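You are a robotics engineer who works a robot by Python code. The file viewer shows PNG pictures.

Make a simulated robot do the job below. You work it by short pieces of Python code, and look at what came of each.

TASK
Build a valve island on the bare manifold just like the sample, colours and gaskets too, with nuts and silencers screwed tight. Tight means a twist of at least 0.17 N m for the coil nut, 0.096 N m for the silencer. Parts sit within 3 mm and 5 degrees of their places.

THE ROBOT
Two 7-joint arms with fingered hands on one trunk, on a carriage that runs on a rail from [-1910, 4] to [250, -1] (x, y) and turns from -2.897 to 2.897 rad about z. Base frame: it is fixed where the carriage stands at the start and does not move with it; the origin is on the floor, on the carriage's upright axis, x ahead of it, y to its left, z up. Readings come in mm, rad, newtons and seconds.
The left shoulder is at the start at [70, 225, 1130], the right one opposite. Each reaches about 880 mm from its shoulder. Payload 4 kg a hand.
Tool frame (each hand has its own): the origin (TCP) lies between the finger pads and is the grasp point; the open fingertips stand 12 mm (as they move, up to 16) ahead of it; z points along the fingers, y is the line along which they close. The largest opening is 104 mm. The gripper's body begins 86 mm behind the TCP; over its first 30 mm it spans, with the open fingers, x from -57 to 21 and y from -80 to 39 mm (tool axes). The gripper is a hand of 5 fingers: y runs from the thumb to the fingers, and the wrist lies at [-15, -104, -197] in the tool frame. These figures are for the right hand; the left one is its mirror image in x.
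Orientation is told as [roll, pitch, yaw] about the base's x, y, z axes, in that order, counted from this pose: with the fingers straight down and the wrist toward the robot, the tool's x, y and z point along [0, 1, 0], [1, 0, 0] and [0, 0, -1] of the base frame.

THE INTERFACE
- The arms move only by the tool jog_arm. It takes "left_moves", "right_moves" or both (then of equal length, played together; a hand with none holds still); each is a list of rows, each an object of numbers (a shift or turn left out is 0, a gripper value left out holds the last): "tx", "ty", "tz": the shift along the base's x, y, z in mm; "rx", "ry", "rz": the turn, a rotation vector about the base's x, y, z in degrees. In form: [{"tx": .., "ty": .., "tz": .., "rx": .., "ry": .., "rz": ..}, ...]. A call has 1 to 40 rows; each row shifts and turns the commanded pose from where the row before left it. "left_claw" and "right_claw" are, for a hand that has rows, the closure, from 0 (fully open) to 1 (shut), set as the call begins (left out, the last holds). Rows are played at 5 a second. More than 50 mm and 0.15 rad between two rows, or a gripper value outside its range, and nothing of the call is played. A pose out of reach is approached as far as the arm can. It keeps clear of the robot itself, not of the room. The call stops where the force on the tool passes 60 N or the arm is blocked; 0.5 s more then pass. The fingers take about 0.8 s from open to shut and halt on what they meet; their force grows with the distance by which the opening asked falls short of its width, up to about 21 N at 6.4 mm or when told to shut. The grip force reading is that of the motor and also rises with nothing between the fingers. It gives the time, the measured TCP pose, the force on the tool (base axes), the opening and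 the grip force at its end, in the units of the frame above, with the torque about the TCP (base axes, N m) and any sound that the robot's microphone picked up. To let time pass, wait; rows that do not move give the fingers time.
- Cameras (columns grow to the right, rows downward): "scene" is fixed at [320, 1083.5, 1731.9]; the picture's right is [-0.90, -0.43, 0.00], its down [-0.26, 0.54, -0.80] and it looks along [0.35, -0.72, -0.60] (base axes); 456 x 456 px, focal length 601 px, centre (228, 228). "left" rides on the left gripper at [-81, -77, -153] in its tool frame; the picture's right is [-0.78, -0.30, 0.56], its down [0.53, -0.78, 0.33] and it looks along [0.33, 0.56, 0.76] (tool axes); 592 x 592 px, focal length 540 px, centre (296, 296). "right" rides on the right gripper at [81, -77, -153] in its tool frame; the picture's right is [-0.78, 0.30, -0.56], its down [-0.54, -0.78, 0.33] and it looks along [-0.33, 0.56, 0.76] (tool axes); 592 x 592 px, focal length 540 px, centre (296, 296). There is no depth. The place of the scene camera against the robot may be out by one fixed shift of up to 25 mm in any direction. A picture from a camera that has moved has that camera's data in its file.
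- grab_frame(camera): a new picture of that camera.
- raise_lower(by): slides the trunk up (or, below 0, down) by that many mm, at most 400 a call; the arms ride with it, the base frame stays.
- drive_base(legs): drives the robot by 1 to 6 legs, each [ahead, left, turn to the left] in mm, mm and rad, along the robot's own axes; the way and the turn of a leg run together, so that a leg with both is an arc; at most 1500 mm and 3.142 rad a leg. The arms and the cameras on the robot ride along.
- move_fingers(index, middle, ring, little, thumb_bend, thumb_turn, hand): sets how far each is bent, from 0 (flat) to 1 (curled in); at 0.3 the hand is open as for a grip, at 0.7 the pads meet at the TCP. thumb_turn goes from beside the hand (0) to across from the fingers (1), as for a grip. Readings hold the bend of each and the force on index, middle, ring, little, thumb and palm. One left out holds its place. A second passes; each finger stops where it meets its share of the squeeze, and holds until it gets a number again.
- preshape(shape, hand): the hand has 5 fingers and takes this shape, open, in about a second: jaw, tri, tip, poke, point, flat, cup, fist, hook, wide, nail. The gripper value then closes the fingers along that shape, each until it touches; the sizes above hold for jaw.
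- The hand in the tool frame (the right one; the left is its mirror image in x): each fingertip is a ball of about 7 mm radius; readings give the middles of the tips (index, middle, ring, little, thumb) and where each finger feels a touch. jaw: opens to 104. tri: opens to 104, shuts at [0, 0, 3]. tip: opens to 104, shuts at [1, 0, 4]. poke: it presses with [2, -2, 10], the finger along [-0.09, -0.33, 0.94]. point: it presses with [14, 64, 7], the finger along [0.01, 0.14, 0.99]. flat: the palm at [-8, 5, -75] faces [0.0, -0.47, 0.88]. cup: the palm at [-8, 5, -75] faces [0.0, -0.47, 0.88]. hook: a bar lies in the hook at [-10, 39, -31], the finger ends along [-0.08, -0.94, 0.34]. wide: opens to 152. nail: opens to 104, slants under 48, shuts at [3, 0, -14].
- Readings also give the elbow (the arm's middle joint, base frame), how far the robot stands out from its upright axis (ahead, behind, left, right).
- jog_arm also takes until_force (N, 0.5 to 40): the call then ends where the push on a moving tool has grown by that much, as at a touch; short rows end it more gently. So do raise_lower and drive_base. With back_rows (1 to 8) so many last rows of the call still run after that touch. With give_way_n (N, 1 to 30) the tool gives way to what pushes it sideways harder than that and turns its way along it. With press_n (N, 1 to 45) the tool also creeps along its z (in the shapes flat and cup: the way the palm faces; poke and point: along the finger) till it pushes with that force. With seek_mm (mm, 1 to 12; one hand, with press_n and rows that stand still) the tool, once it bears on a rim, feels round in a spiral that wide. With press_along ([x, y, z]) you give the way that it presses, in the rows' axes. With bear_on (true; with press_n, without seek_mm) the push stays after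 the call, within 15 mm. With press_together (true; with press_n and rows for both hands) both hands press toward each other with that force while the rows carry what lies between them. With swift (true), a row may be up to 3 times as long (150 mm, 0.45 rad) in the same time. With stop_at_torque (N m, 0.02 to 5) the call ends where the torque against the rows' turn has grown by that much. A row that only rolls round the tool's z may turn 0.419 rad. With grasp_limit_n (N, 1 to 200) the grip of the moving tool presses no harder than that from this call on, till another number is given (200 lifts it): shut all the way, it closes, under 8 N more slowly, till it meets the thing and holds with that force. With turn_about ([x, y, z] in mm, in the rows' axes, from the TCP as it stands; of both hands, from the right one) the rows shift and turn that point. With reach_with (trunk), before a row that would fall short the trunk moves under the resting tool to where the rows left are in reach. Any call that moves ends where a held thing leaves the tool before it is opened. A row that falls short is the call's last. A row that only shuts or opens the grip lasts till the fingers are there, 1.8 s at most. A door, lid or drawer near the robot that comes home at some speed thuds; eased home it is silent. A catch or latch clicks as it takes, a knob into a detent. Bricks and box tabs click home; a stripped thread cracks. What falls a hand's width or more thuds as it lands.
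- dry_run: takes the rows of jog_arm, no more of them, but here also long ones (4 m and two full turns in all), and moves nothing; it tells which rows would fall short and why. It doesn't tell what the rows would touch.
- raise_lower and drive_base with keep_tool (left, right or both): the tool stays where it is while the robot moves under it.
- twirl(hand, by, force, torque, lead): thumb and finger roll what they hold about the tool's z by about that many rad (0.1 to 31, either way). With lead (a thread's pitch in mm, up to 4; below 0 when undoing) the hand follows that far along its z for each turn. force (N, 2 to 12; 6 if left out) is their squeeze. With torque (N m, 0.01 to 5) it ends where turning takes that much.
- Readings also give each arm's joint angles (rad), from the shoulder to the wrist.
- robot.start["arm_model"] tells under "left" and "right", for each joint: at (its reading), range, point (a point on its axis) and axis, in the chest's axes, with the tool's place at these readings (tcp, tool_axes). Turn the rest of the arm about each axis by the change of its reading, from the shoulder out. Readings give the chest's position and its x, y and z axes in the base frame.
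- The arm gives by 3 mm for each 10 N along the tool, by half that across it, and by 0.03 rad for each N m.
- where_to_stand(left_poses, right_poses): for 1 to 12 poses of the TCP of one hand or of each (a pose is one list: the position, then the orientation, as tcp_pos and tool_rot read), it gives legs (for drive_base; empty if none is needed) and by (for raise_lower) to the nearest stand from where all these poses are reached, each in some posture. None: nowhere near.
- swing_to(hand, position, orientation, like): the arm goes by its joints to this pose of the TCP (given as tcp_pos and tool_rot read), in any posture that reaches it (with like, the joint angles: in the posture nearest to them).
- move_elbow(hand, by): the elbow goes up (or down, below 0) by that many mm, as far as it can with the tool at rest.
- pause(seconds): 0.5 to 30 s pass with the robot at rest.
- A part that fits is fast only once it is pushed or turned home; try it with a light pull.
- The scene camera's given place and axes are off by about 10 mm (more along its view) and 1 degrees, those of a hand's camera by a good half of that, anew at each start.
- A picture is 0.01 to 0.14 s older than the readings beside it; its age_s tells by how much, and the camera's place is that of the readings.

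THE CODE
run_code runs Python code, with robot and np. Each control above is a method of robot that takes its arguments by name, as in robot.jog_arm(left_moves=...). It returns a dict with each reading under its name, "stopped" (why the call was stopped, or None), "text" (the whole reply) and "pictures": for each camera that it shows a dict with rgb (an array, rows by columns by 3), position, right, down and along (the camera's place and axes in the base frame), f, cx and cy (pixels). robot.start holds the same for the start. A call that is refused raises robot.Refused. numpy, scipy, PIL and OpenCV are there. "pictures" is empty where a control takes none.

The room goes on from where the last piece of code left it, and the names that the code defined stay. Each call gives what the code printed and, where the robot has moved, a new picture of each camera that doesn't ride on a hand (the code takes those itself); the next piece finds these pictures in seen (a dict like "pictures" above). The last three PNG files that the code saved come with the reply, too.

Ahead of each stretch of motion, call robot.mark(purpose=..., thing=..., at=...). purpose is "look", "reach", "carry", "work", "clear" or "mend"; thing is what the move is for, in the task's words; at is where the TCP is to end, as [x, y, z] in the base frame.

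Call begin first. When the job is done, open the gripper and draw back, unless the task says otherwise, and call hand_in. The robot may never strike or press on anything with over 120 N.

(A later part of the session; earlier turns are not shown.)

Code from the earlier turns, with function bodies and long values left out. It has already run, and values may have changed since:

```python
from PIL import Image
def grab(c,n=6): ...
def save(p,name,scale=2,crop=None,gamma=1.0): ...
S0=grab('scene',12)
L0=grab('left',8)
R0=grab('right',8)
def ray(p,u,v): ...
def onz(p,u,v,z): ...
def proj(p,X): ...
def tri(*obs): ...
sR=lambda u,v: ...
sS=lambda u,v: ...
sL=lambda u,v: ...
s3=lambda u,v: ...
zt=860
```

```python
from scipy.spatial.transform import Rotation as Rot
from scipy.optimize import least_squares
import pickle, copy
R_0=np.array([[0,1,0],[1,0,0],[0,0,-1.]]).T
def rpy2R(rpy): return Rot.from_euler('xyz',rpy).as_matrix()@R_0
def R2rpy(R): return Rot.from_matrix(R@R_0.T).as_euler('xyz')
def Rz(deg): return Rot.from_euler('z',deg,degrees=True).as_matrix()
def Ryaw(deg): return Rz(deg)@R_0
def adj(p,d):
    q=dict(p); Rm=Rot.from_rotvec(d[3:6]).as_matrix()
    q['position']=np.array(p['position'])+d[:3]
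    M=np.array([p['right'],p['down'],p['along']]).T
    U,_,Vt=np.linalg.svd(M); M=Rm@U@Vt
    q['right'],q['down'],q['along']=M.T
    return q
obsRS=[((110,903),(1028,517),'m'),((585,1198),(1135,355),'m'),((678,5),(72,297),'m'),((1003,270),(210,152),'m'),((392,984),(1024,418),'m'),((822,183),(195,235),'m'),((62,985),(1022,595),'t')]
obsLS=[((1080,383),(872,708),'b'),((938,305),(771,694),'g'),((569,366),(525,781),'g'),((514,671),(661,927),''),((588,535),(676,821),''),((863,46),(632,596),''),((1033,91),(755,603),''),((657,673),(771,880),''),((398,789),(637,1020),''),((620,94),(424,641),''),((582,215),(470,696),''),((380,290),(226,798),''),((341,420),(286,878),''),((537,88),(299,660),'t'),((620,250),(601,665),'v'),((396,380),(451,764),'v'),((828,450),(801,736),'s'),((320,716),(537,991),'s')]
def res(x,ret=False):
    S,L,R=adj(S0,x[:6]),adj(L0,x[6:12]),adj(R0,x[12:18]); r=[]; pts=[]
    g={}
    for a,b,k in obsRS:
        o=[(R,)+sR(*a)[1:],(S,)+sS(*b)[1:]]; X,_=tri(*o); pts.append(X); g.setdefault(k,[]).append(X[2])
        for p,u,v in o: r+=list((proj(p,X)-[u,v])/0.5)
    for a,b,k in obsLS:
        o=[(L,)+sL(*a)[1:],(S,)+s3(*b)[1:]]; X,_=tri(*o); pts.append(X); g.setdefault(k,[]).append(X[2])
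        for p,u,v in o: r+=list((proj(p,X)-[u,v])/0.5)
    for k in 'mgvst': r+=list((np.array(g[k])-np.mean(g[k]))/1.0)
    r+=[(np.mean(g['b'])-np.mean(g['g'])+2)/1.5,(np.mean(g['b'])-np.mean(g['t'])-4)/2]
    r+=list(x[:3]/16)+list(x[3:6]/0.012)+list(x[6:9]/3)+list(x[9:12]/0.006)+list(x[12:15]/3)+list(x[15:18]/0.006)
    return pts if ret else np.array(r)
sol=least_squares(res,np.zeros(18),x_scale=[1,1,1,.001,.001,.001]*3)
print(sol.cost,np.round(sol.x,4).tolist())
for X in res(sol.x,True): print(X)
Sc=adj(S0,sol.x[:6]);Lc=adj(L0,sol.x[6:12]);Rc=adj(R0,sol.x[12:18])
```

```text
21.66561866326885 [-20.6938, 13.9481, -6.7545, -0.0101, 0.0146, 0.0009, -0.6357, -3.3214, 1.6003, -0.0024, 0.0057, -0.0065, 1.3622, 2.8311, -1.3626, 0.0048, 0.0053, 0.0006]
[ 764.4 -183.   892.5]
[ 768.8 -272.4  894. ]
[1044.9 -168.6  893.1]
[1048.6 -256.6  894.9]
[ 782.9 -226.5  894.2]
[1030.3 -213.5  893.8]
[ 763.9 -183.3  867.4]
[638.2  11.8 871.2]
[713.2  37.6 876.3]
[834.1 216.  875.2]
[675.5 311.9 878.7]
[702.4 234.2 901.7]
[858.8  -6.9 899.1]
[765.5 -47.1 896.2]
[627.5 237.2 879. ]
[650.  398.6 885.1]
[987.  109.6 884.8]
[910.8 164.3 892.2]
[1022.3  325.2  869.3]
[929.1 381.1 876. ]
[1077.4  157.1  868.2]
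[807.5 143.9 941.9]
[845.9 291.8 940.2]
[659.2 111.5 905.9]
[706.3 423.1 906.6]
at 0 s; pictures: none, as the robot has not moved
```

```python
s6=lambda u,v,z:onz(Sc,25+u/6,185+v/6,z)
def ang(a,b): d=np.array(b)-np.array(a); return round(float(np.degrees(np.arctan2(d[1],d[0]))),1), round(float(np.linalg.norm(d)),1)
def quad(name,pts):
    pts=np.array(pts); print(name,pts.mean(0),[ang(pts[i],pts[(i+1)%4]) for i in range(4)])
quad('g2',[s6(*p,875) for p in [(850,408),(985,445),(953,497),(818,457)]])
quad('g3',[s6(*p,879) for p in [(1090,707),(1250,714),(1261,782),(1093,778)]])
quad('g4',[s6(*p,870) for p in [(659,1255),(838,1199),(873,1282),(695,1343)]])
quad('g1',[onz(Lc,u/2,v/2,875) for u,v in [(884,287),(942,248),(996,325),(936,364)]])
quad('vG1',[s6(*p,905) for p in [(980,287),(1037,262),(1126,327),(1066,353)]])
quad('vG2',[s6(*p,905) for p in [(684,544),(770,457),(830,465),(757,561)]])
quad('vB1',[s6(*p,905) for p in [(560,725),(609,670),(748,715),(702,772)]])
quad('vB2',[s6(*p,903) for p in [(443,920),(617,886),(632,950),(452,987)]])
quad('red',[s6(*p,902) for p in [(317,724),(403,722),(404,780),(313,783)]])
quad('green',[s6(*p,902) for p in [(1178,502),(1250,511),(1230,559),(1155,550)]])
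print('nuts',onz(Sc,916/3,609/3,880),onz(Sc,505/3,580/3,882))
print('board',s6(42,832,873),s6(990,1222,873),s6(820,73,873))
print('samp',[onz(Sc,u/3,v/3,868) for u,v in [(299,660),(503,482),(182,620)]])
print('wall',onz(Sc,0,710/3,868),onz(Sc,555/3,290/3,868),'edge',onz(Sc,520/3,1330/3,868),onz(Sc,1215/3,222/3,868))
AM=robot.start['arm_model']
def fk(side,q,full=False):
    m=AM[side]; Rm=np.eye(3); t=np.zeros(3); pts=[]
    for i in range(7):
        a=np.array(m['axis'][i]);a/=np.linalg.norm(a);p=np.array(m['point'][i])
        pts.append(Rm@p+t)
        Ri=Rot.from_rotvec(a*(q[i]-m['at'][i])).as_matrix()
        t=t+Rm@(p-Ri@p); Rm=Rm@Ri
    T=np.array(m['tool_axes']).T
    if full: return Rm@np.array(m['tcp'])+t,Rm@T,pts
    return Rm@np.array(m['tcp'])+t,Rm@T
def ik(side,pos,R,base,q0=None):
    bx,h,cz=base; m=AM[side]; rg=np.array(m['range'])
    p=Rz(-h)@(np.array(pos)-[bx,0,cz]); Rr=Rz(-h)@R
    q0=np.array(m['at']) if q0 is None else np.array(q0)
    def f(q):
        a,b=fk(side,q); return np.r_[a-p,200*Rot.from_matrix(b@Rr.T).as_rotvec(),0.5*(q-q0)]
    s=least_squares(f,np.clip(q0,rg[:,0]+.06,rg[:,1]-.06),bounds=(rg[:,0]+.05,rg[:,1]-.05))
    e=np.linalg.norm(s.fun[:6]); el=Rz(h)@fk(side,s.x,True)[2][3]+[bx,0,cz]
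    return s.x,e,el
print(fk('right',AM['right']['at']))
```

```text
g2 [833.7 215.6 875. ] [(-176.3, 55.5), (96.9, 31.5), (2.5, 55.3), (-82.5, 30.4)]
g3 [674.5 312.5 879. ] [(-157.0, 54.0), (121.6, 32.3), (24.6, 55.4), (-61.1, 33.7)]
g4 [688.8 549.4 870. ] [(-131.8, 54.1), (138.6, 32.0), (49.5, 53.2), (-39.7, 33.3)]
g1 [713.4  37.5 875. ] [(-93.2, 31.1), (177.3, 54.9), (87.8, 30.0), (-1.6, 55.5)]
vG1 [806.5 147.4 905. ] [(-116.4, 26.5), (156.7, 52.8), (62.2, 27.1), (-24.0, 52.1)]
vG2 [843.7 294.7 905. ] [(-92.1, 53.4), (-164.9, 22.0), (93.9, 55.6), (7.8, 27.2)]
vB1 [818.6 401.7 905. ] [(-89.6, 28.9), (-177.5, 52.1), (91.2, 28.9), (2.4, 52.5)]
vB2 [800.9 495.4 903. ] [(-138.1, 53.2), (132.6, 27.5), (42.3, 54.1), (-49.2, 27.9)]
red [897.2 453.9 902. ] [(-151.5, 27.6), (126.5, 26.9), (29.2, 28.7), (-55.8, 27.1)]
green [701.7 233.8 902. ] [(-164.2, 25.6), (100.1, 26.5), (16.4, 26.3), (-81.2, 26.8)]
nuts [ 650.5 -122.5  880. ] [976.9  -1.9 882. ]
board [987.6 507.1 873. ] [638.  508.2 873. ] [990.3   9.5 873. ]
samp [array([1076.8,  157.5,  868. ]), array([1074. , -164.4,  868. ]), array([1196.3,  154.4,  868. ])]
wall [1243.5  316.7  868. ] [1237.9 -563.1  868. ] edge [612.1 612.4 868. ] [  613.2 -1118.9   868. ]
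(array([ 571.9, -284.9,   -7.6]), array([[-0.,  1.,  0.],
       [ 1.,  0.,  0.],
       [ 0.,  0., -1.]]))
at 0 s; pictures: none, as the robot has not moved
```

```python
T={'g1':(713,38),'g2':(834,216),'g3':(675,312),'g4':(689,549),'vG1':(806,147),'vG2':(844,295),'vB1':(819,402),'vB2':(801,495),'red':(897,454),'green':(702,234),'blue1':(859,-7),'blue2':(765,-47),'rod1':(1010,250),'st1':(806,-210),'st4':(934,-260),'silF':(986,-279),'rodin':(1040,-340)}
def yawrange(side,xy,base,z=900):
    out=[]
    for sgn in (1,-1):
        q=None; ok=[]
        for k in range(0,14):
            y=base[1]+sgn*15*k
            q,e,el=ik(side,(*xy,z),Ryaw(y),base,q)
            if e<1.5: ok.append(y)
        out+=ok
    return sorted(set(out))
def fmt(l):
    if not l: return '-'
    s=[];a=l[0];p=l[0]
    for y in l[1:]:
        if y-p>15: s.append((a,p));a=y
        p=y
    s.append((a,p)); return s
for h in (45,60):
    print('heading',h)
    for n,xy in T.items(): print('  ',n,fmt(yawrange('right',xy,(250,h,1130))))
```

```text
heading 45
   g1 [(-150, -45), (90, 120)]
   g2 [(-150, 75)]
   g3 [(-150, 90)]
   g4 [(15, 75)]
   vG1 [(-150, 75)]
   vG2 [(-105, 75)]
   vB1 [(-45, 75)]
   vB2 [(-15, 75)]
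   red [(0, 60)]
   green [(-150, 90)]
   blue1 [(-150, 45), (75, 135)]
   blue2 [(-150, -45), (60, 120)]
   rod1 [(-60, 45)]
   st1 [(-150, 135)]
   st4 [(-150, 135)]
   silF [(-150, 120)]
   rodin [(-45, 60)]
heading 60
   g1 [(-135, -75), (105, 135)]
   g2 [(-135, 75), (105, 135)]
   g3 [(-135, 105)]
   g4 [(-30, 90)]
   vG1 [(-135, 135)]
   vG2 [(-135, 75)]
   vB1 [(-90, 75)]
   vB2 [(-45, 75)]
   red [(-45, 60)]
   green [(-135, 90)]
   blue1 [(-135, 45), (75, 150)]
   blue2 [(-135, -75), (75, 135)]
   rod1 [(-90, 45)]
   st1 [(0, 120)]
   st4 [(-135, 135)]
   silF [(-135, 135)]
   rodin [(-90, 60)]
at 0 s; pictures: none, as the robot has not moved
```

```python
import os
ST=dict(robot.start); LOG=[]; PICS=[]
def upd(r):
    global ST
    for k,v in r.items():
        if k not in('pictures',): ST[k]=v
    LOG.append({k:v for k,v in r.items() if k!='pictures'})
    return r
def pose(side='right'): return np.array(ST[side+'_tcp_pos'],float),rpy2R(ST[side+'_tool_rot'])
def show(side='right',fing=False):
    s=f"t={ST['t']} stop={ST['stopped']} pos={ST[side+'_tcp_pos']} rpy={np.round(np.degrees(ST[side+'_tool_rot']),2).tolist()} F={ST[side+'_contact_force']} T={ST[side+'_wrist_torque']} w={ST[side+'_gripper_width']} gf={ST[side+'_gripper_force']}"
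    if fing: s+=f"\n  tips={ST[side+'_fingertips']} ff={ST[side+'_finger forces']} bend={ST[side+'_bend']} q={ST[side+'_joint angles']} elbow={ST[side+'_elbow']}"
    print(s)
def snap(c='right',n=4,name=None):
    p=grab(c,n)
    if c!='scene':
        p['tcp'],p['R']=pose(c); p['tips']=ST[c+'_fingertips']
    p['cam']=c; p['name']=name; p['idx']=len(PICS); p['rgb']=p['rgb'].astype(np.float32)
    PICS.append(p); return p
for p,c in((S0,'scene'),(L0,'left'),(R0,'right')):
    if c!='scene': p['tcp'],p['R']=pose(c); p['tips']=ST[c+'_fingertips']
    p['cam']=c;p['name']='start';p['idx']=len(PICS);PICS.append(p)
robot.mark(purpose='reach',thing='bare manifold',at=[823,-285,1123])
r=upd(robot.drive_base(legs=[[248,0,0]]))
print(r['text'])
R1=snap('right',6);L1=snap('left',6)
save(R1,'r.png',2);save(L1,'l.png',2)
```

```text
t: 1.9
left_tcp_pos: [699.7, 148.2, 1154.1]
left_tool_rot: [-0.001, -0.002, -0.007]
left_contact_force: [-0.5, 0.3, -0.1]
left_wrist_torque: [0.02, -0.01, 0.02]
left_gripper_width: 103.8
left_gripper_force: 0.0
left_shape: jaw
left_bend: [0.3, 0.3, 0.3, 0.3, 0.3, 0.97]
left_finger forces: [0.0, 0.0, 0.0, 0.2, 0.0, 0.0]
left_fingertips: [[-6.2, 58.4, 3.0], [10.8, 58.6, 4.2], [27.8, 59.5, 0.1], [43.1, 57.2, -19.4], [-0.4, -59.0, 1.3]]
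left_joint angles: [2.068, 0.833, -1.375, 2.105, 1.529, -1.695, 1.26]
left_elbow: [530.5, 460.3, 1252.7]
right_tcp_pos: [810.7, -289.7, 1124.3]
right_tool_rot: [0.0, -0.003, -0.006]
right_contact_force: [-0.9, -0.6, 0.4]
right_wrist_torque: [0.01, 0.01, 0.0]
right_gripper_width: 103.7
right_gripper_force: 0.1
right_shape: jaw
right_bend: [0.3, 0.3, 0.3, 0.3, 0.3, 0.97]
right_finger forces: [0.1, 0.0, 0.0, 0.0, 0.0, 0.1]
right_fingertips: [[6.4, 58.2, 2.9], [-11.0, 59.1, 3.9], [-28.3, 58.9, 0.4], [-43.4, 57.6, -19.3], [0.0, -58.9, 1.5]]
right_joint angles: [1.45, 0.887, -0.796, 1.78, -1.995, 1.782, -2.478]
right_elbow: [536.4, -482.2, 1113.8]
trunk travel left (down, up): [-625.0, 315.0]
robot x, y, heading: [246.2, -0.2, -0.005]
stands out: [646.0, 2374.0, 533.0, 560.0]
chest position: [241.7, -0.6, 1131.3]
chest axes: [[1.0, -0.0077, 0.0018], [0.0077, 1.0, -0.0001], [-0.0018, 0.0001, 1.0]]
at 2 s; pictures: scene, r.png, l.png
```

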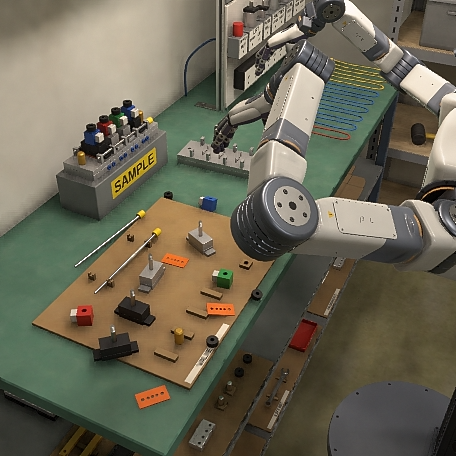

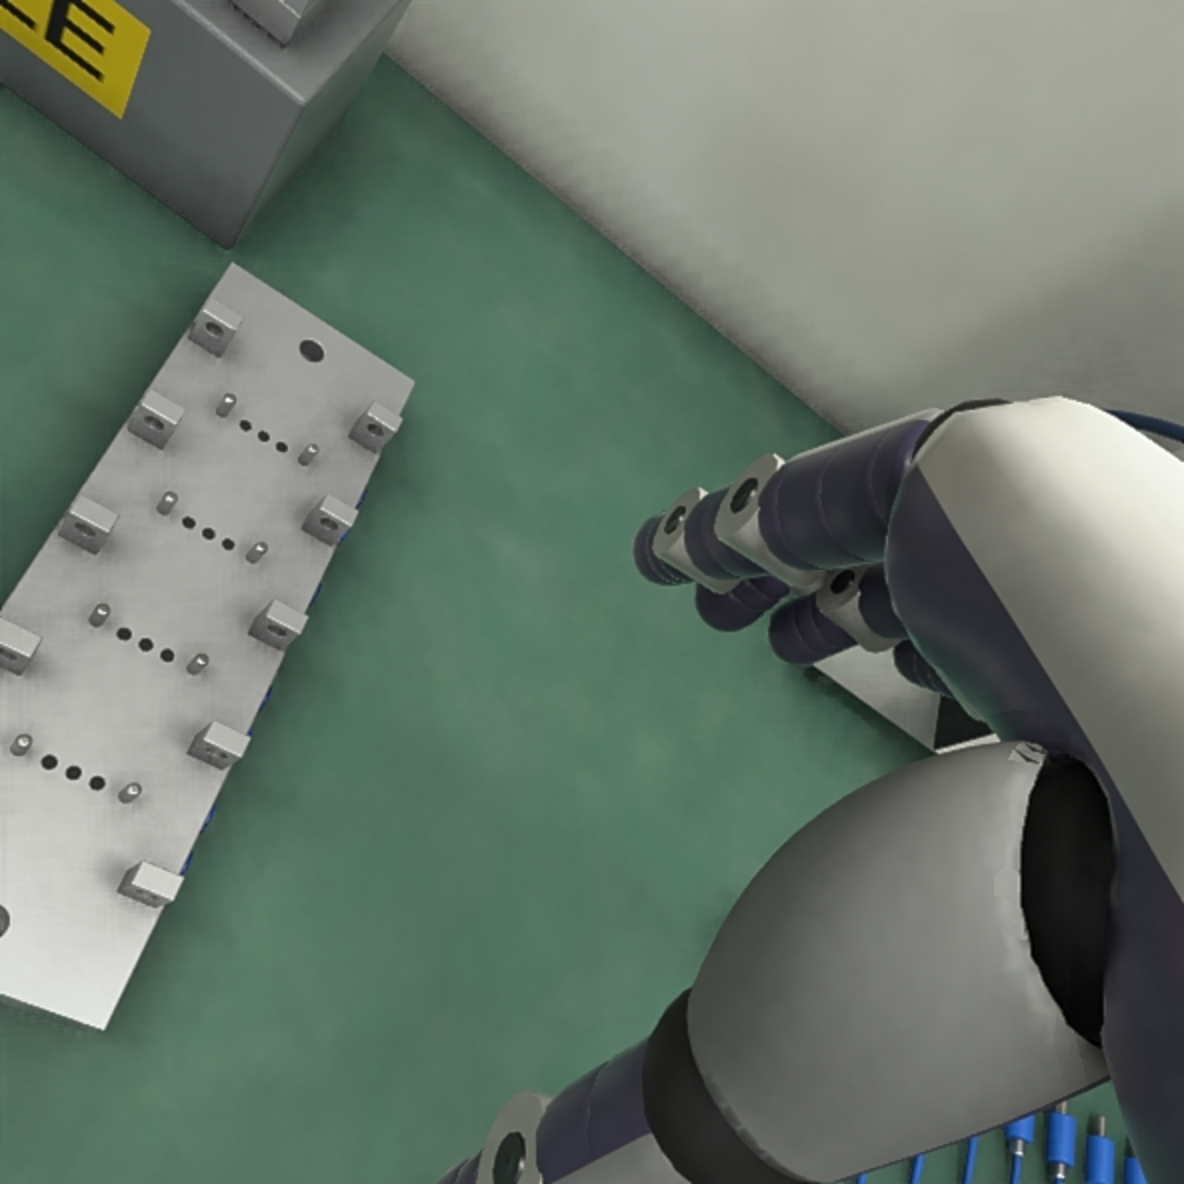

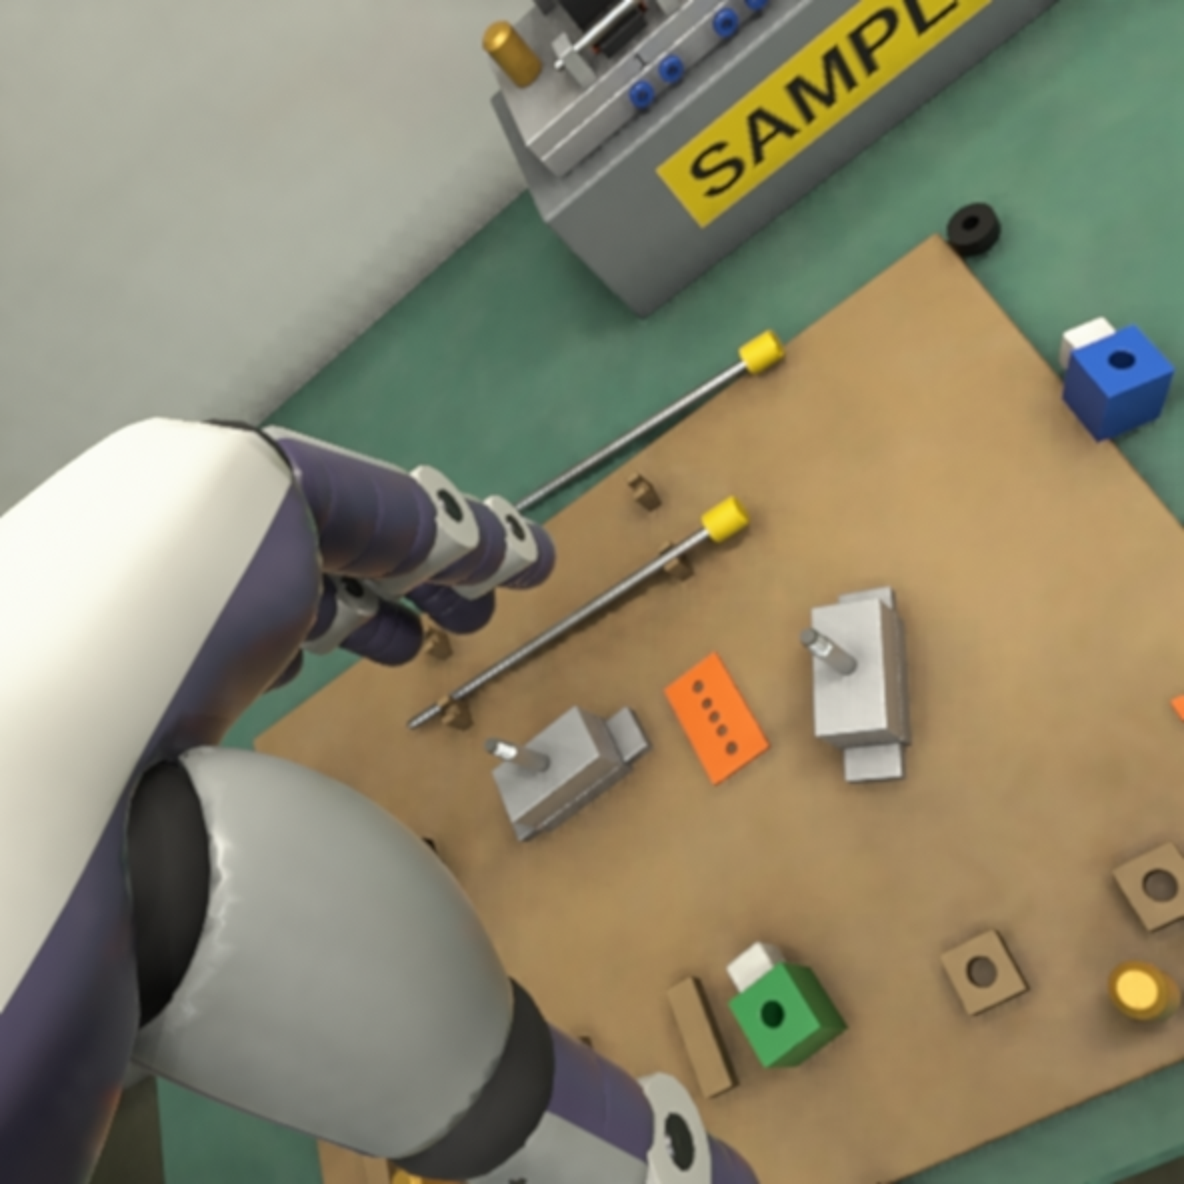

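```python
np.set_printoptions(precision=2,suppress=True)
def camM(p):
    M=np.array([p['right'],p['down'],p['along']]).T; U,_,Vt=np.linalg.svd(M); return U@Vt
for p in (R0,R1,L0,L1):
    print(p['cam'],p['R'].T@(p['position']-p['tcp']),np.round(np.degrees(Rot.from_matrix(p['R'].T@camM(p)).as_rotvec()),3).tolist(),p['position'])
for i in range(3):
    r=robot.grab_frame(camera='right'); print({k:v for k,v in r.items() if k not in('pictures',)} if i==0 else '', r['pictures']['right']['position'],r['pictures']['right']['along'].tolist())
save(R1,'r.png',4,(0,120,220,520))
save(L1,'l.png',6,(230,0,420,130))
save(L1,'l2.png',5,(230,280,470,420))
```

```text
right [  81.15  -78.55 -151.84] [-38.772, 38.622, 143.53] [ 494.4 -203.7 1274.6]
right [  80.94  -76.54 -150.63] [-38.606, 38.338, 143.684] [ 734.2 -208.3 1274.7]
left [ -79.47  -75.84 -152.56] [-38.381, -38.482, -143.505] [ 380.    72.6 1305.9]
left [ -80.59  -76.63 -153.07] [-38.663, -38.513, -143.688] [ 622.2   68.3 1307.1]
{'stopped': None, 'text': 'taken', 'taken': ''} [ 734.2 -208.3 1274.7] [0.5543, -0.3381, -0.7606]
 [ 734.2 -208.3 1274.7] [0.5543, -0.3381, -0.7606]
 [ 734.2 -208.3 1274.7] [0.5543, -0.3381, -0.7606]
at 2 s; pictures: r.png, l.png, l2.png
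```

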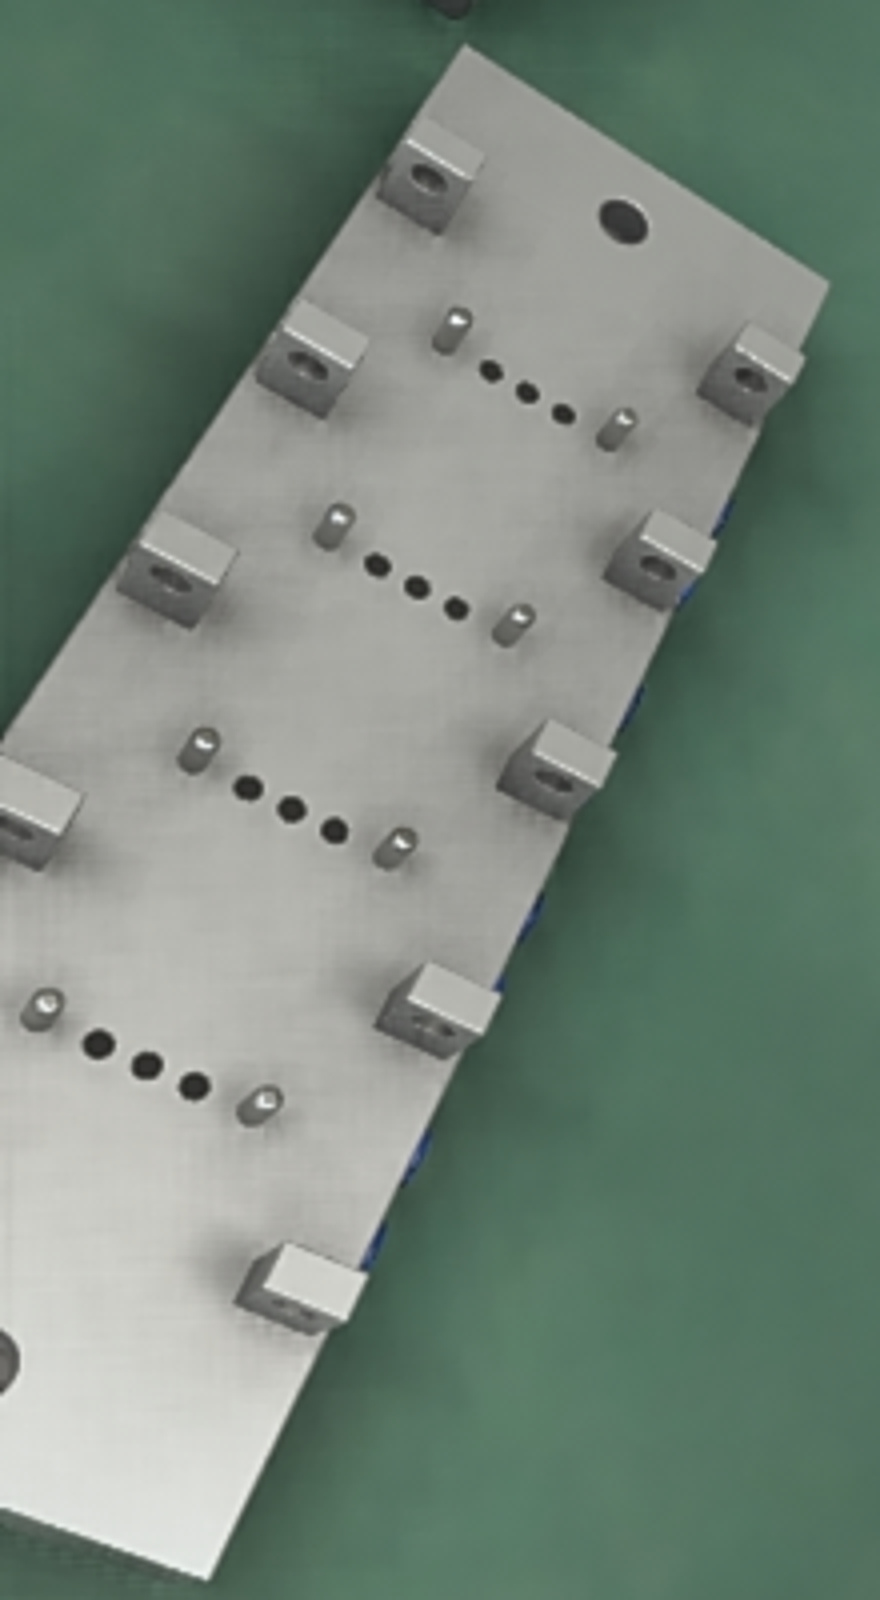

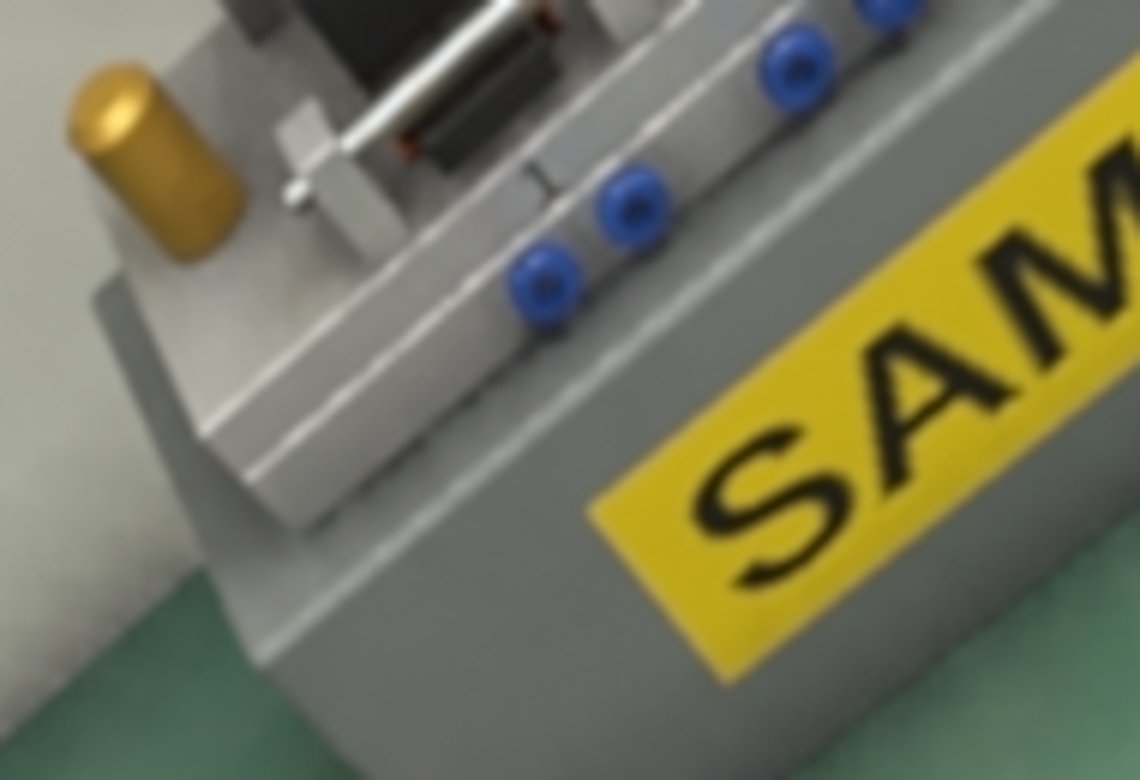

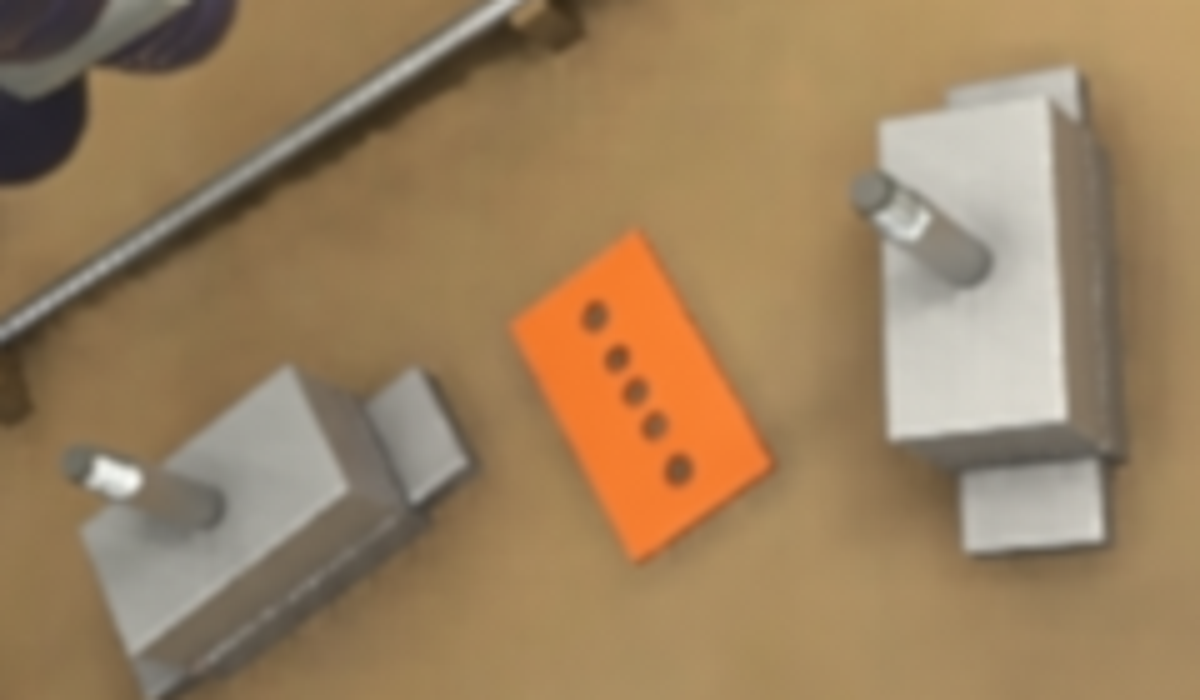

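```python
from scipy.spatial.transform import Slerp
def mkpath(p0,R0_,wps,v=42,w=7.5,blend=40,ease=True,vend=None):
    """wps: list of (pos,R or None). returns rows (relative), corners rounded"""
    Pp=[np.array(p0,float)];Rs=[R0_]
    for p,R in wps:
        Pp.append(np.array(p,float));Rs.append(Rs[-1] if R is None else R)
    # dense sampling in 'row time'
    dp=[];dq=[]
    for i in range(len(Pp)-1):
        rv=Rot.from_matrix(Rs[i+1]@Rs[i].T).as_rotvec()
        T=max(np.linalg.norm(Pp[i+1]-Pp[i])/v,np.degrees(np.linalg.norm(rv))/w,1e-3)
        n=max(1,int(round(T*40)))
        for k in range(n): dp.append((Pp[i+1]-Pp[i])/n);dq.append(rv/n)
    dp=np.array(dp);dq=np.array(dq)
    pos=np.vstack([Pp[0],Pp[0]+np.cumsum(dp,0)])
    qs=[Rot.from_matrix(Rs[0])]
    for d in dq: qs.append(Rot.from_rotvec(d)*qs[-1])
    Q=np.array([q.as_quat() for q in qs])
    for i in range(1,len(Q)):
        if Q[i]@Q[i-1]<0: Q[i]=-Q[i]
    k=int(40*blend/v*1.5) if ease else 0
    k=min(k,120)
    if k>1:
        ker=np.hanning(k+2)[1:-1];ker/=ker.sum()
        sm=lambda A:np.stack([np.convolve(np.r_[[A[0,j]]*(k-1),A[:,j],[A[-1,j]]*(k-1)],ker,'valid') for j in range(A.shape[1])],1)
        pos=sm(pos);Q=sm(Q)
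    n=max(1,int(np.ceil((len(pos)-1)/40-0.05)))
    idx=np.round(np.linspace(0,len(pos)-1,n+1)).astype(int)
    rows=[]
    for a,b in zip(idx[:-1],idx[1:]):
        d=pos[b]-pos[a]; rv=np.degrees((Rot.from_quat(Q[b])*Rot.from_quat(Q[a]).inv()).as_rotvec())
        rows.append(dict(zip(['tx','ty','tz','rx','ry','rz'],[round(float(x),4) for x in np.r_[d,rv]])))
    return rows
def jog(rows,side='right',claw=None,**kw):
    a={side+'_moves':rows}
    if claw is not None: a[side+'_claw']=float(claw)
    r=upd(robot.jog_arm(**a,**kw)); return r
def dry(rows,side='right'):
    r=robot.dry_run(**{side+'_moves':rows}); return r
def move(wps,side='right',claw=None,start=None,v=42,w=7.5,blend=40,check=True,**kw):
    p0,Rr=pose(side) if start is None else start
    rows=mkpath(p0,Rr,wps,v,w,blend)
    assert len(rows)<=40,len(rows)
    r=jog(rows,side,claw,**kw); show(side)
    extra=[l for l in r['text'].split('\n') if not l.startswith(('left_','right_','t:','trunk','robot x','stands','chest'))]
    if extra: print('  >>',extra)
    return r
p0,Rr=pose()
rows=mkpath(p0,Rr,[((880,-250,1060),Ryaw(45)),((907,-220,985),Ryaw(93)),((907,-220,885),None),((870,-235,885),Ryaw(69))])
print(len(rows)); print(dry(rows)['text'])
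```

```text
20
right hand would fall short: row 5, 6, 7, 8, 9, 10, 11, 12, 13, 14 (row 5: joint 7 at its end (1 is at the shoulder); short by 4.0 mm and 0.035 rad; another posture of the arm reaches the last pose; with reach_with the robot looks for a place from which the rows are in reach)
right fingertips at the last pose, as now bent (base frame): [[888.0, -179.0, 880.0], [904.0, -184.0, 879.0], [920.0, -190.0, 883.0], [933.0, -198.0, 902.0], [851.0, -290.0, 881.0]]
at 2 s; pictures: scene
```

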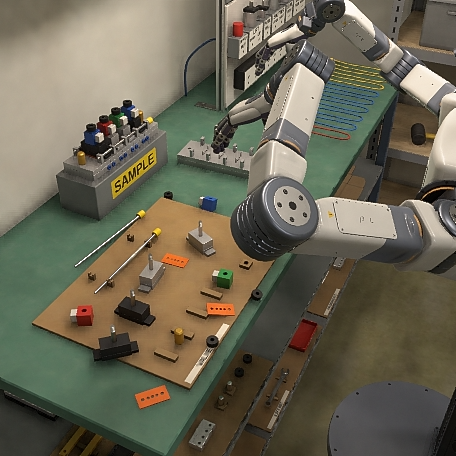

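```python
def basenow(): 
    ax=np.array(ST['chest axes']); return (ST['chest position'][0],np.degrees(np.arctan2(ax[0][1],ax[0][0])),ST['chest position'][2])
def fkw(side,q,base):
    a,b,pts=fk(side,q,True); o=np.array([base[0],0,base[2]]); return Rz(base[1])@a+o,Rz(base[1])@b,[Rz(base[1])@p+o for p in pts]
qc=np.array(ST['right_joint angles']); qf=qc.copy(); qf[4]+=np.pi; qf[5]*=-1; qf[6]+=np.pi
b=basenow(); print(b)
for tgt,yaw in [((860,-260,1090),45),((907,-220,1000),93),((907,-220,885),93),((870,-235,885),69)]:
    q,e,el=ik('right',tgt,Ryaw(yaw),b,qf); print(tgt,yaw,q,round(e,1),el)
q1,e,el=ik('right',(865,-255,1080),Ryaw(55),b,qf)
for s in np.linspace(0,1,11):
    a,R_,pts=fkw('right',qc+(q1-qc)*s,b); print(round(s,1),a,R_[:,2],pts[3],pts[5])
print('heading 50')
b2=(245,50,1130)
for n,yaws in dict(g1=[88],g2=[93,-87],g3=[114,-66],g4=[-41,139],vG1=[-24,156],vG2=[91],vB1=[2],vB2=[42],red=[31,121,-59],green=[16,106,-74],blue1=[15,105,-75],blue2=[45,-45,135],rod1=[-5],st1=[-21,69,159,-111],st4=[-21,69,159,-111],silF=[0],rodin=[69]).items():
    for y in yaws:
        q,e,el=ik('right',(*T[n],890),Ryaw(y),b2,np.array([1.2,0.7,-0.7,1.2,1.1,-1.2,0.2])); print(n,y,q,round(e,1),el)
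```

```text
(241.7, np.float64(-0.4411687834228592), 1131.3)
(860, -260, 1090) 45 [ 1.36  0.74 -0.7   1.43  1.42 -1.62 -0.23] 0.0 [ 564.72 -448.16 1091.83]
(907, -220, 1000) 93 [ 1.4   0.39 -0.7   0.75  1.5  -1.83 -1.28] 0.0 [ 625.73 -346.79 1091.21]
(907, -220, 885) 93 [ 1.21  0.41 -0.72  0.77  1.48 -1.68 -1.39] 0.0 [ 611.59 -350.29 1033.95]
(870, -235, 885) 69 [ 1.01  0.67 -0.72  1.3   1.48 -1.43 -0.82] 0.0 [ 550.26 -427.16  998.53]
0.0 [ 811.09 -289.4  1123.23] [-0. -0. -1.] [ 533.94 -481.81 1117.98] [ 707.   -303.56 1320.65]
0.1 [ 812.66 -183.75 1159.19] [-0.04  0.51 -0.86] [ 538.51 -477.58 1115.24] [ 718.54 -308.18 1319.41]
0.2 [ 797.24 -112.81 1243.5 ] [-0.18  0.89 -0.43] [ 542.96 -473.27 1112.41] [ 730.01 -312.84 1317.52]
0.3 [ 793.32 -103.19 1352.04] [-0.25  0.95  0.18] [ 547.3  -468.88 1109.5 ] [ 741.41 -317.54 1314.96]
0.4 [ 821.58 -154.61 1442.75] [-0.15  0.66  0.73] [ 551.52 -464.4  1106.52] [ 752.71 -322.23 1311.71]
0.5 [ 882.3  -239.75 1476.28] [0.16 0.16 0.97] [ 555.62 -459.84 1103.46] [ 763.9  -326.91 1307.77]
0.6 [ 954.14 -318.11 1436.25] [ 0.54 -0.31  0.78] [ 559.59 -455.2  1100.33] [ 774.96 -331.55 1303.11]
0.7 [1004.96 -356.35 1337.74] [ 0.8  -0.54  0.25] [ 563.44 -450.49 1097.13] [ 785.86 -336.11 1297.74]
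0.8 [1008.26 -344.53 1219.57] [ 0.79 -0.48 -0.38] [ 567.16 -445.69 1093.87] [ 796.59 -340.58 1291.63]
0.9 [ 956.59 -299.61 1124.73] [ 0.49 -0.23 -0.84] [ 570.75 -440.82 1090.54] [ 807.12 -344.92 1284.79]
1.0 [ 865. -255. 1080.] [ 0. -0. -1.] [ 574.21 -435.88 1087.16] [ 817.42 -349.11 1277.21]
heading 50
g1 88 [ 1.07  1.93 -1.35  2.44  1.61 -0.64 -0.2 ] 0.0 [ 656.98 -365.72 1181.68]
g2 93 [ 0.79  1.13 -0.71  1.79  1.47 -1.14 -0.28] 0.0 [ 772.26 -192.29 1031.42]
g2 -87 [ 2.    0.43 -2.51  1.34  2.09 -1.65  2.95] 0.0 [ 750.61   48.29 1246.29]
g3 114 [ 0.93  0.79 -0.87  1.91  1.35 -1.27 -0.22] 0.0 [772.92 -80.08 990.53]
g3 -66 [ 2.08  0.   -2.52  1.46  2.26 -1.5   2.95] 0.3 [ 649.08  149.27 1283.05]
g4 -41 [ 1.51 -0.35 -1.57  0.3   1.   -1.78  2.17] 35.8 [ 558.69  235.08 1109.8 ]
g4 139 [ 1.46 -0.17 -0.64  0.12  1.24 -1.4  -1.37] 1.9 [ 624.2   207.87 1107.59]
vG1 -24 [ 1.46  1.04 -1.57  2.1   0.99 -1.96  2.27] 0.0 [ 800.08 -129.59 1108.19]
vG1 156 [ 0.76  0.99 -0.53  1.58  1.81 -1.8  -1.37] 0.0 [ 770.49 -158.72 1001.59]
vG2 91 [ 0.93  0.88 -0.76  1.59  1.32 -1.22 -0.23] 0.0 [ 779.37 -108.56 1006.66]
vB1 2 [ 1.12  0.34 -0.95  1.36  0.36 -1.86  1.43] 0.0 [728.71  75.6  998.41]
vB2 42 [ 1.19  0.27 -0.99  1.16  0.55 -1.38  0.83] 0.0 [ 719.86  101.4  1017.35]
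red 31 [ 1.22  0.35 -0.96  1.02  0.55 -1.34  0.84] 0.0 [ 738.56   81.39 1029.96]
red 121 [ 1.46  0.16 -0.66  0.12  1.3  -1.36 -1.39] 15.1 [ 711.74  139.96 1107.98]
red -59 [ 1.48 -0.12 -0.95  0.12  0.36 -1.71  2.06] 44.6 [ 634.32  202.36 1110.41]
green 16 [ 1.14  0.81 -1.24  2.26  0.7  -1.96  1.78] 0.0 [ 787.71  -67.36 1031.98]
green 106 [ 0.81  1.08 -0.8   2.09  1.4  -1.16 -0.13] 0.0 [ 773.94 -174.5  1020.61]
green -74 [ 2.11  0.24 -2.52  1.62  2.21 -1.52  2.95] 24.0 [ 705.01   88.49 1287.86]
blue1 15 [ 1.05  1.83 -1.29  2.3   0.86 -1.1   1.35] 0.0 [ 682.32 -348.21 1168.49]
blue1 105 [ 1.17  1.77 -1.37  1.81  2.19 -1.02 -1.15] 0.0 [ 693.59 -340.14 1151.97]
blue1 -75 [ 1.94  1.3  -2.13  1.96  1.37 -1.96  2.79] 0.0 [ 776.33 -219.98 1158.29]
blue2 45 [ 1.25  2.18 -1.57  2.46  1.16 -0.68  0.57] 7.9 [ 576.3  -407.12 1185.71]
blue2 -45 [-0.27  1.67  0.04  2.46  1.13 -1.92  2.56] 7.7 [ 739.59 -287.11 1156.57]
blue2 135 [ 1.27  1.87 -1.48  2.    2.23 -1.26 -1.53] 0.0 [ 665.21 -363.35 1156.38]
rod1 -5 [ 1.08  0.72 -0.82  1.26  0.47 -1.62  1.21] 0.0 [ 779.92  -42.63 1016.72]
st1 -21 [ 1.41  2.38 -1.69  2.45  0.8  -1.23  1.51] 0.0 [ 505.76 -427.06 1164.62]
st1 69 [ 1.75  2.45 -1.72  2.    1.91 -1.15 -0.87] 0.0 [ 483.25 -427.54 1081.74]
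st1 159 [ 1.38  1.98 -1.6   1.68  2.14 -1.76 -2.21] 0.0 [ 633.48 -384.75 1151.14]
st1 -111 [ 0.09  2.18 -0.79  2.08  1.78 -1.39  2.95] 0.0 [ 680.06 -276.88 1314.6 ]
st4 -21 [ 1.31  2.17 -1.6   1.97  0.97 -1.02  1.3 ] 0.0 [ 575.52 -409.14 1174.73]
st4 69 [ 1.8   2.12 -1.75  1.42  2.02 -1.25 -1.11] 0.0 [ 592.53 -403.16 1089.58]
st4 159 [ 0.99  1.65 -1.24  0.93  2.08 -1.96 -2.59] 0.0 [ 721.71 -311.62 1139.27]
st4 -111 [ 0.93  1.76 -1.19  1.54  1.36 -1.88  2.59] 0.0 [ 700.08 -332.67 1163.23]
silF 0 [ 1.28  2.12 -1.59  1.69  1.31 -0.72  0.64] 0.0 [ 593.12 -402.16 1175.88]
rodin 69 [ 0.19  1.38  0.72  0.32  1.3  -1.68 -1.61] 0.0 [ 735.8  -288.24 1081.54]
at 2 s; pictures: none, as the robot has not moved
```

```python
robot.mark(purpose='reach',thing='bare manifold',at=[875,-250,1075])
q1,e,el=ik('right',(875,-250,1075),Ryaw(60),b,qf)
try:
    r=upd(robot.swing_to(hand='right',position=[875,-250,1075],orientation=[0,0,float(np.radians(60))],like=[float(x) for x in q1]))
    show(fing=True); print(r['text'][-300:])
    R2=snap('right',6); save(R2,'r.png',2)
except robot.Refused as e: print('refused',e)
```

```text
t=7.8 stop=None pos=[874.7, -249.2, 1075.7] rpy=[0.0, 0.0, 59.93] F=[0.4, 0.7, 0.4] T=[0.0, -0.02, 0.01] w=103.8 gf=0.0
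  tips=[[6.4, 58.2, 2.9], [-11.0, 59.1, 3.9], [-28.3, 58.9, 0.4], [-43.4, 57.6, -19.3], [0.0, -58.9, 1.5]] ff=[0.0, 0.0, 0.0, 0.0, 0.1, 0.0] bend=[0.3, 0.3, 0.3, 0.3, 0.3, 0.97] q=[1.428, 0.709, -0.831, 1.265, 1.595, -1.593, -0.529] elbow=[576.5, -441.0, 1107.1]
 1.595, -1.593, -0.529]
right_elbow: [576.5, -441.0, 1107.1]
trunk travel left (down, up): [-625.0, 315.0]
robot x, y, heading: [246.2, -0.2, -0.005]
stands out: [709.0, 2374.0, 533.0, 513.0]
chest position: [243.8, -0.5, 1130.2]
chest axes: [[1.0, -0.0077, 0.0], [0.0077, 1.0, 0.0], [0.0, 0.0, 1.0]]
at 8 s; pictures: scene, r.png
```

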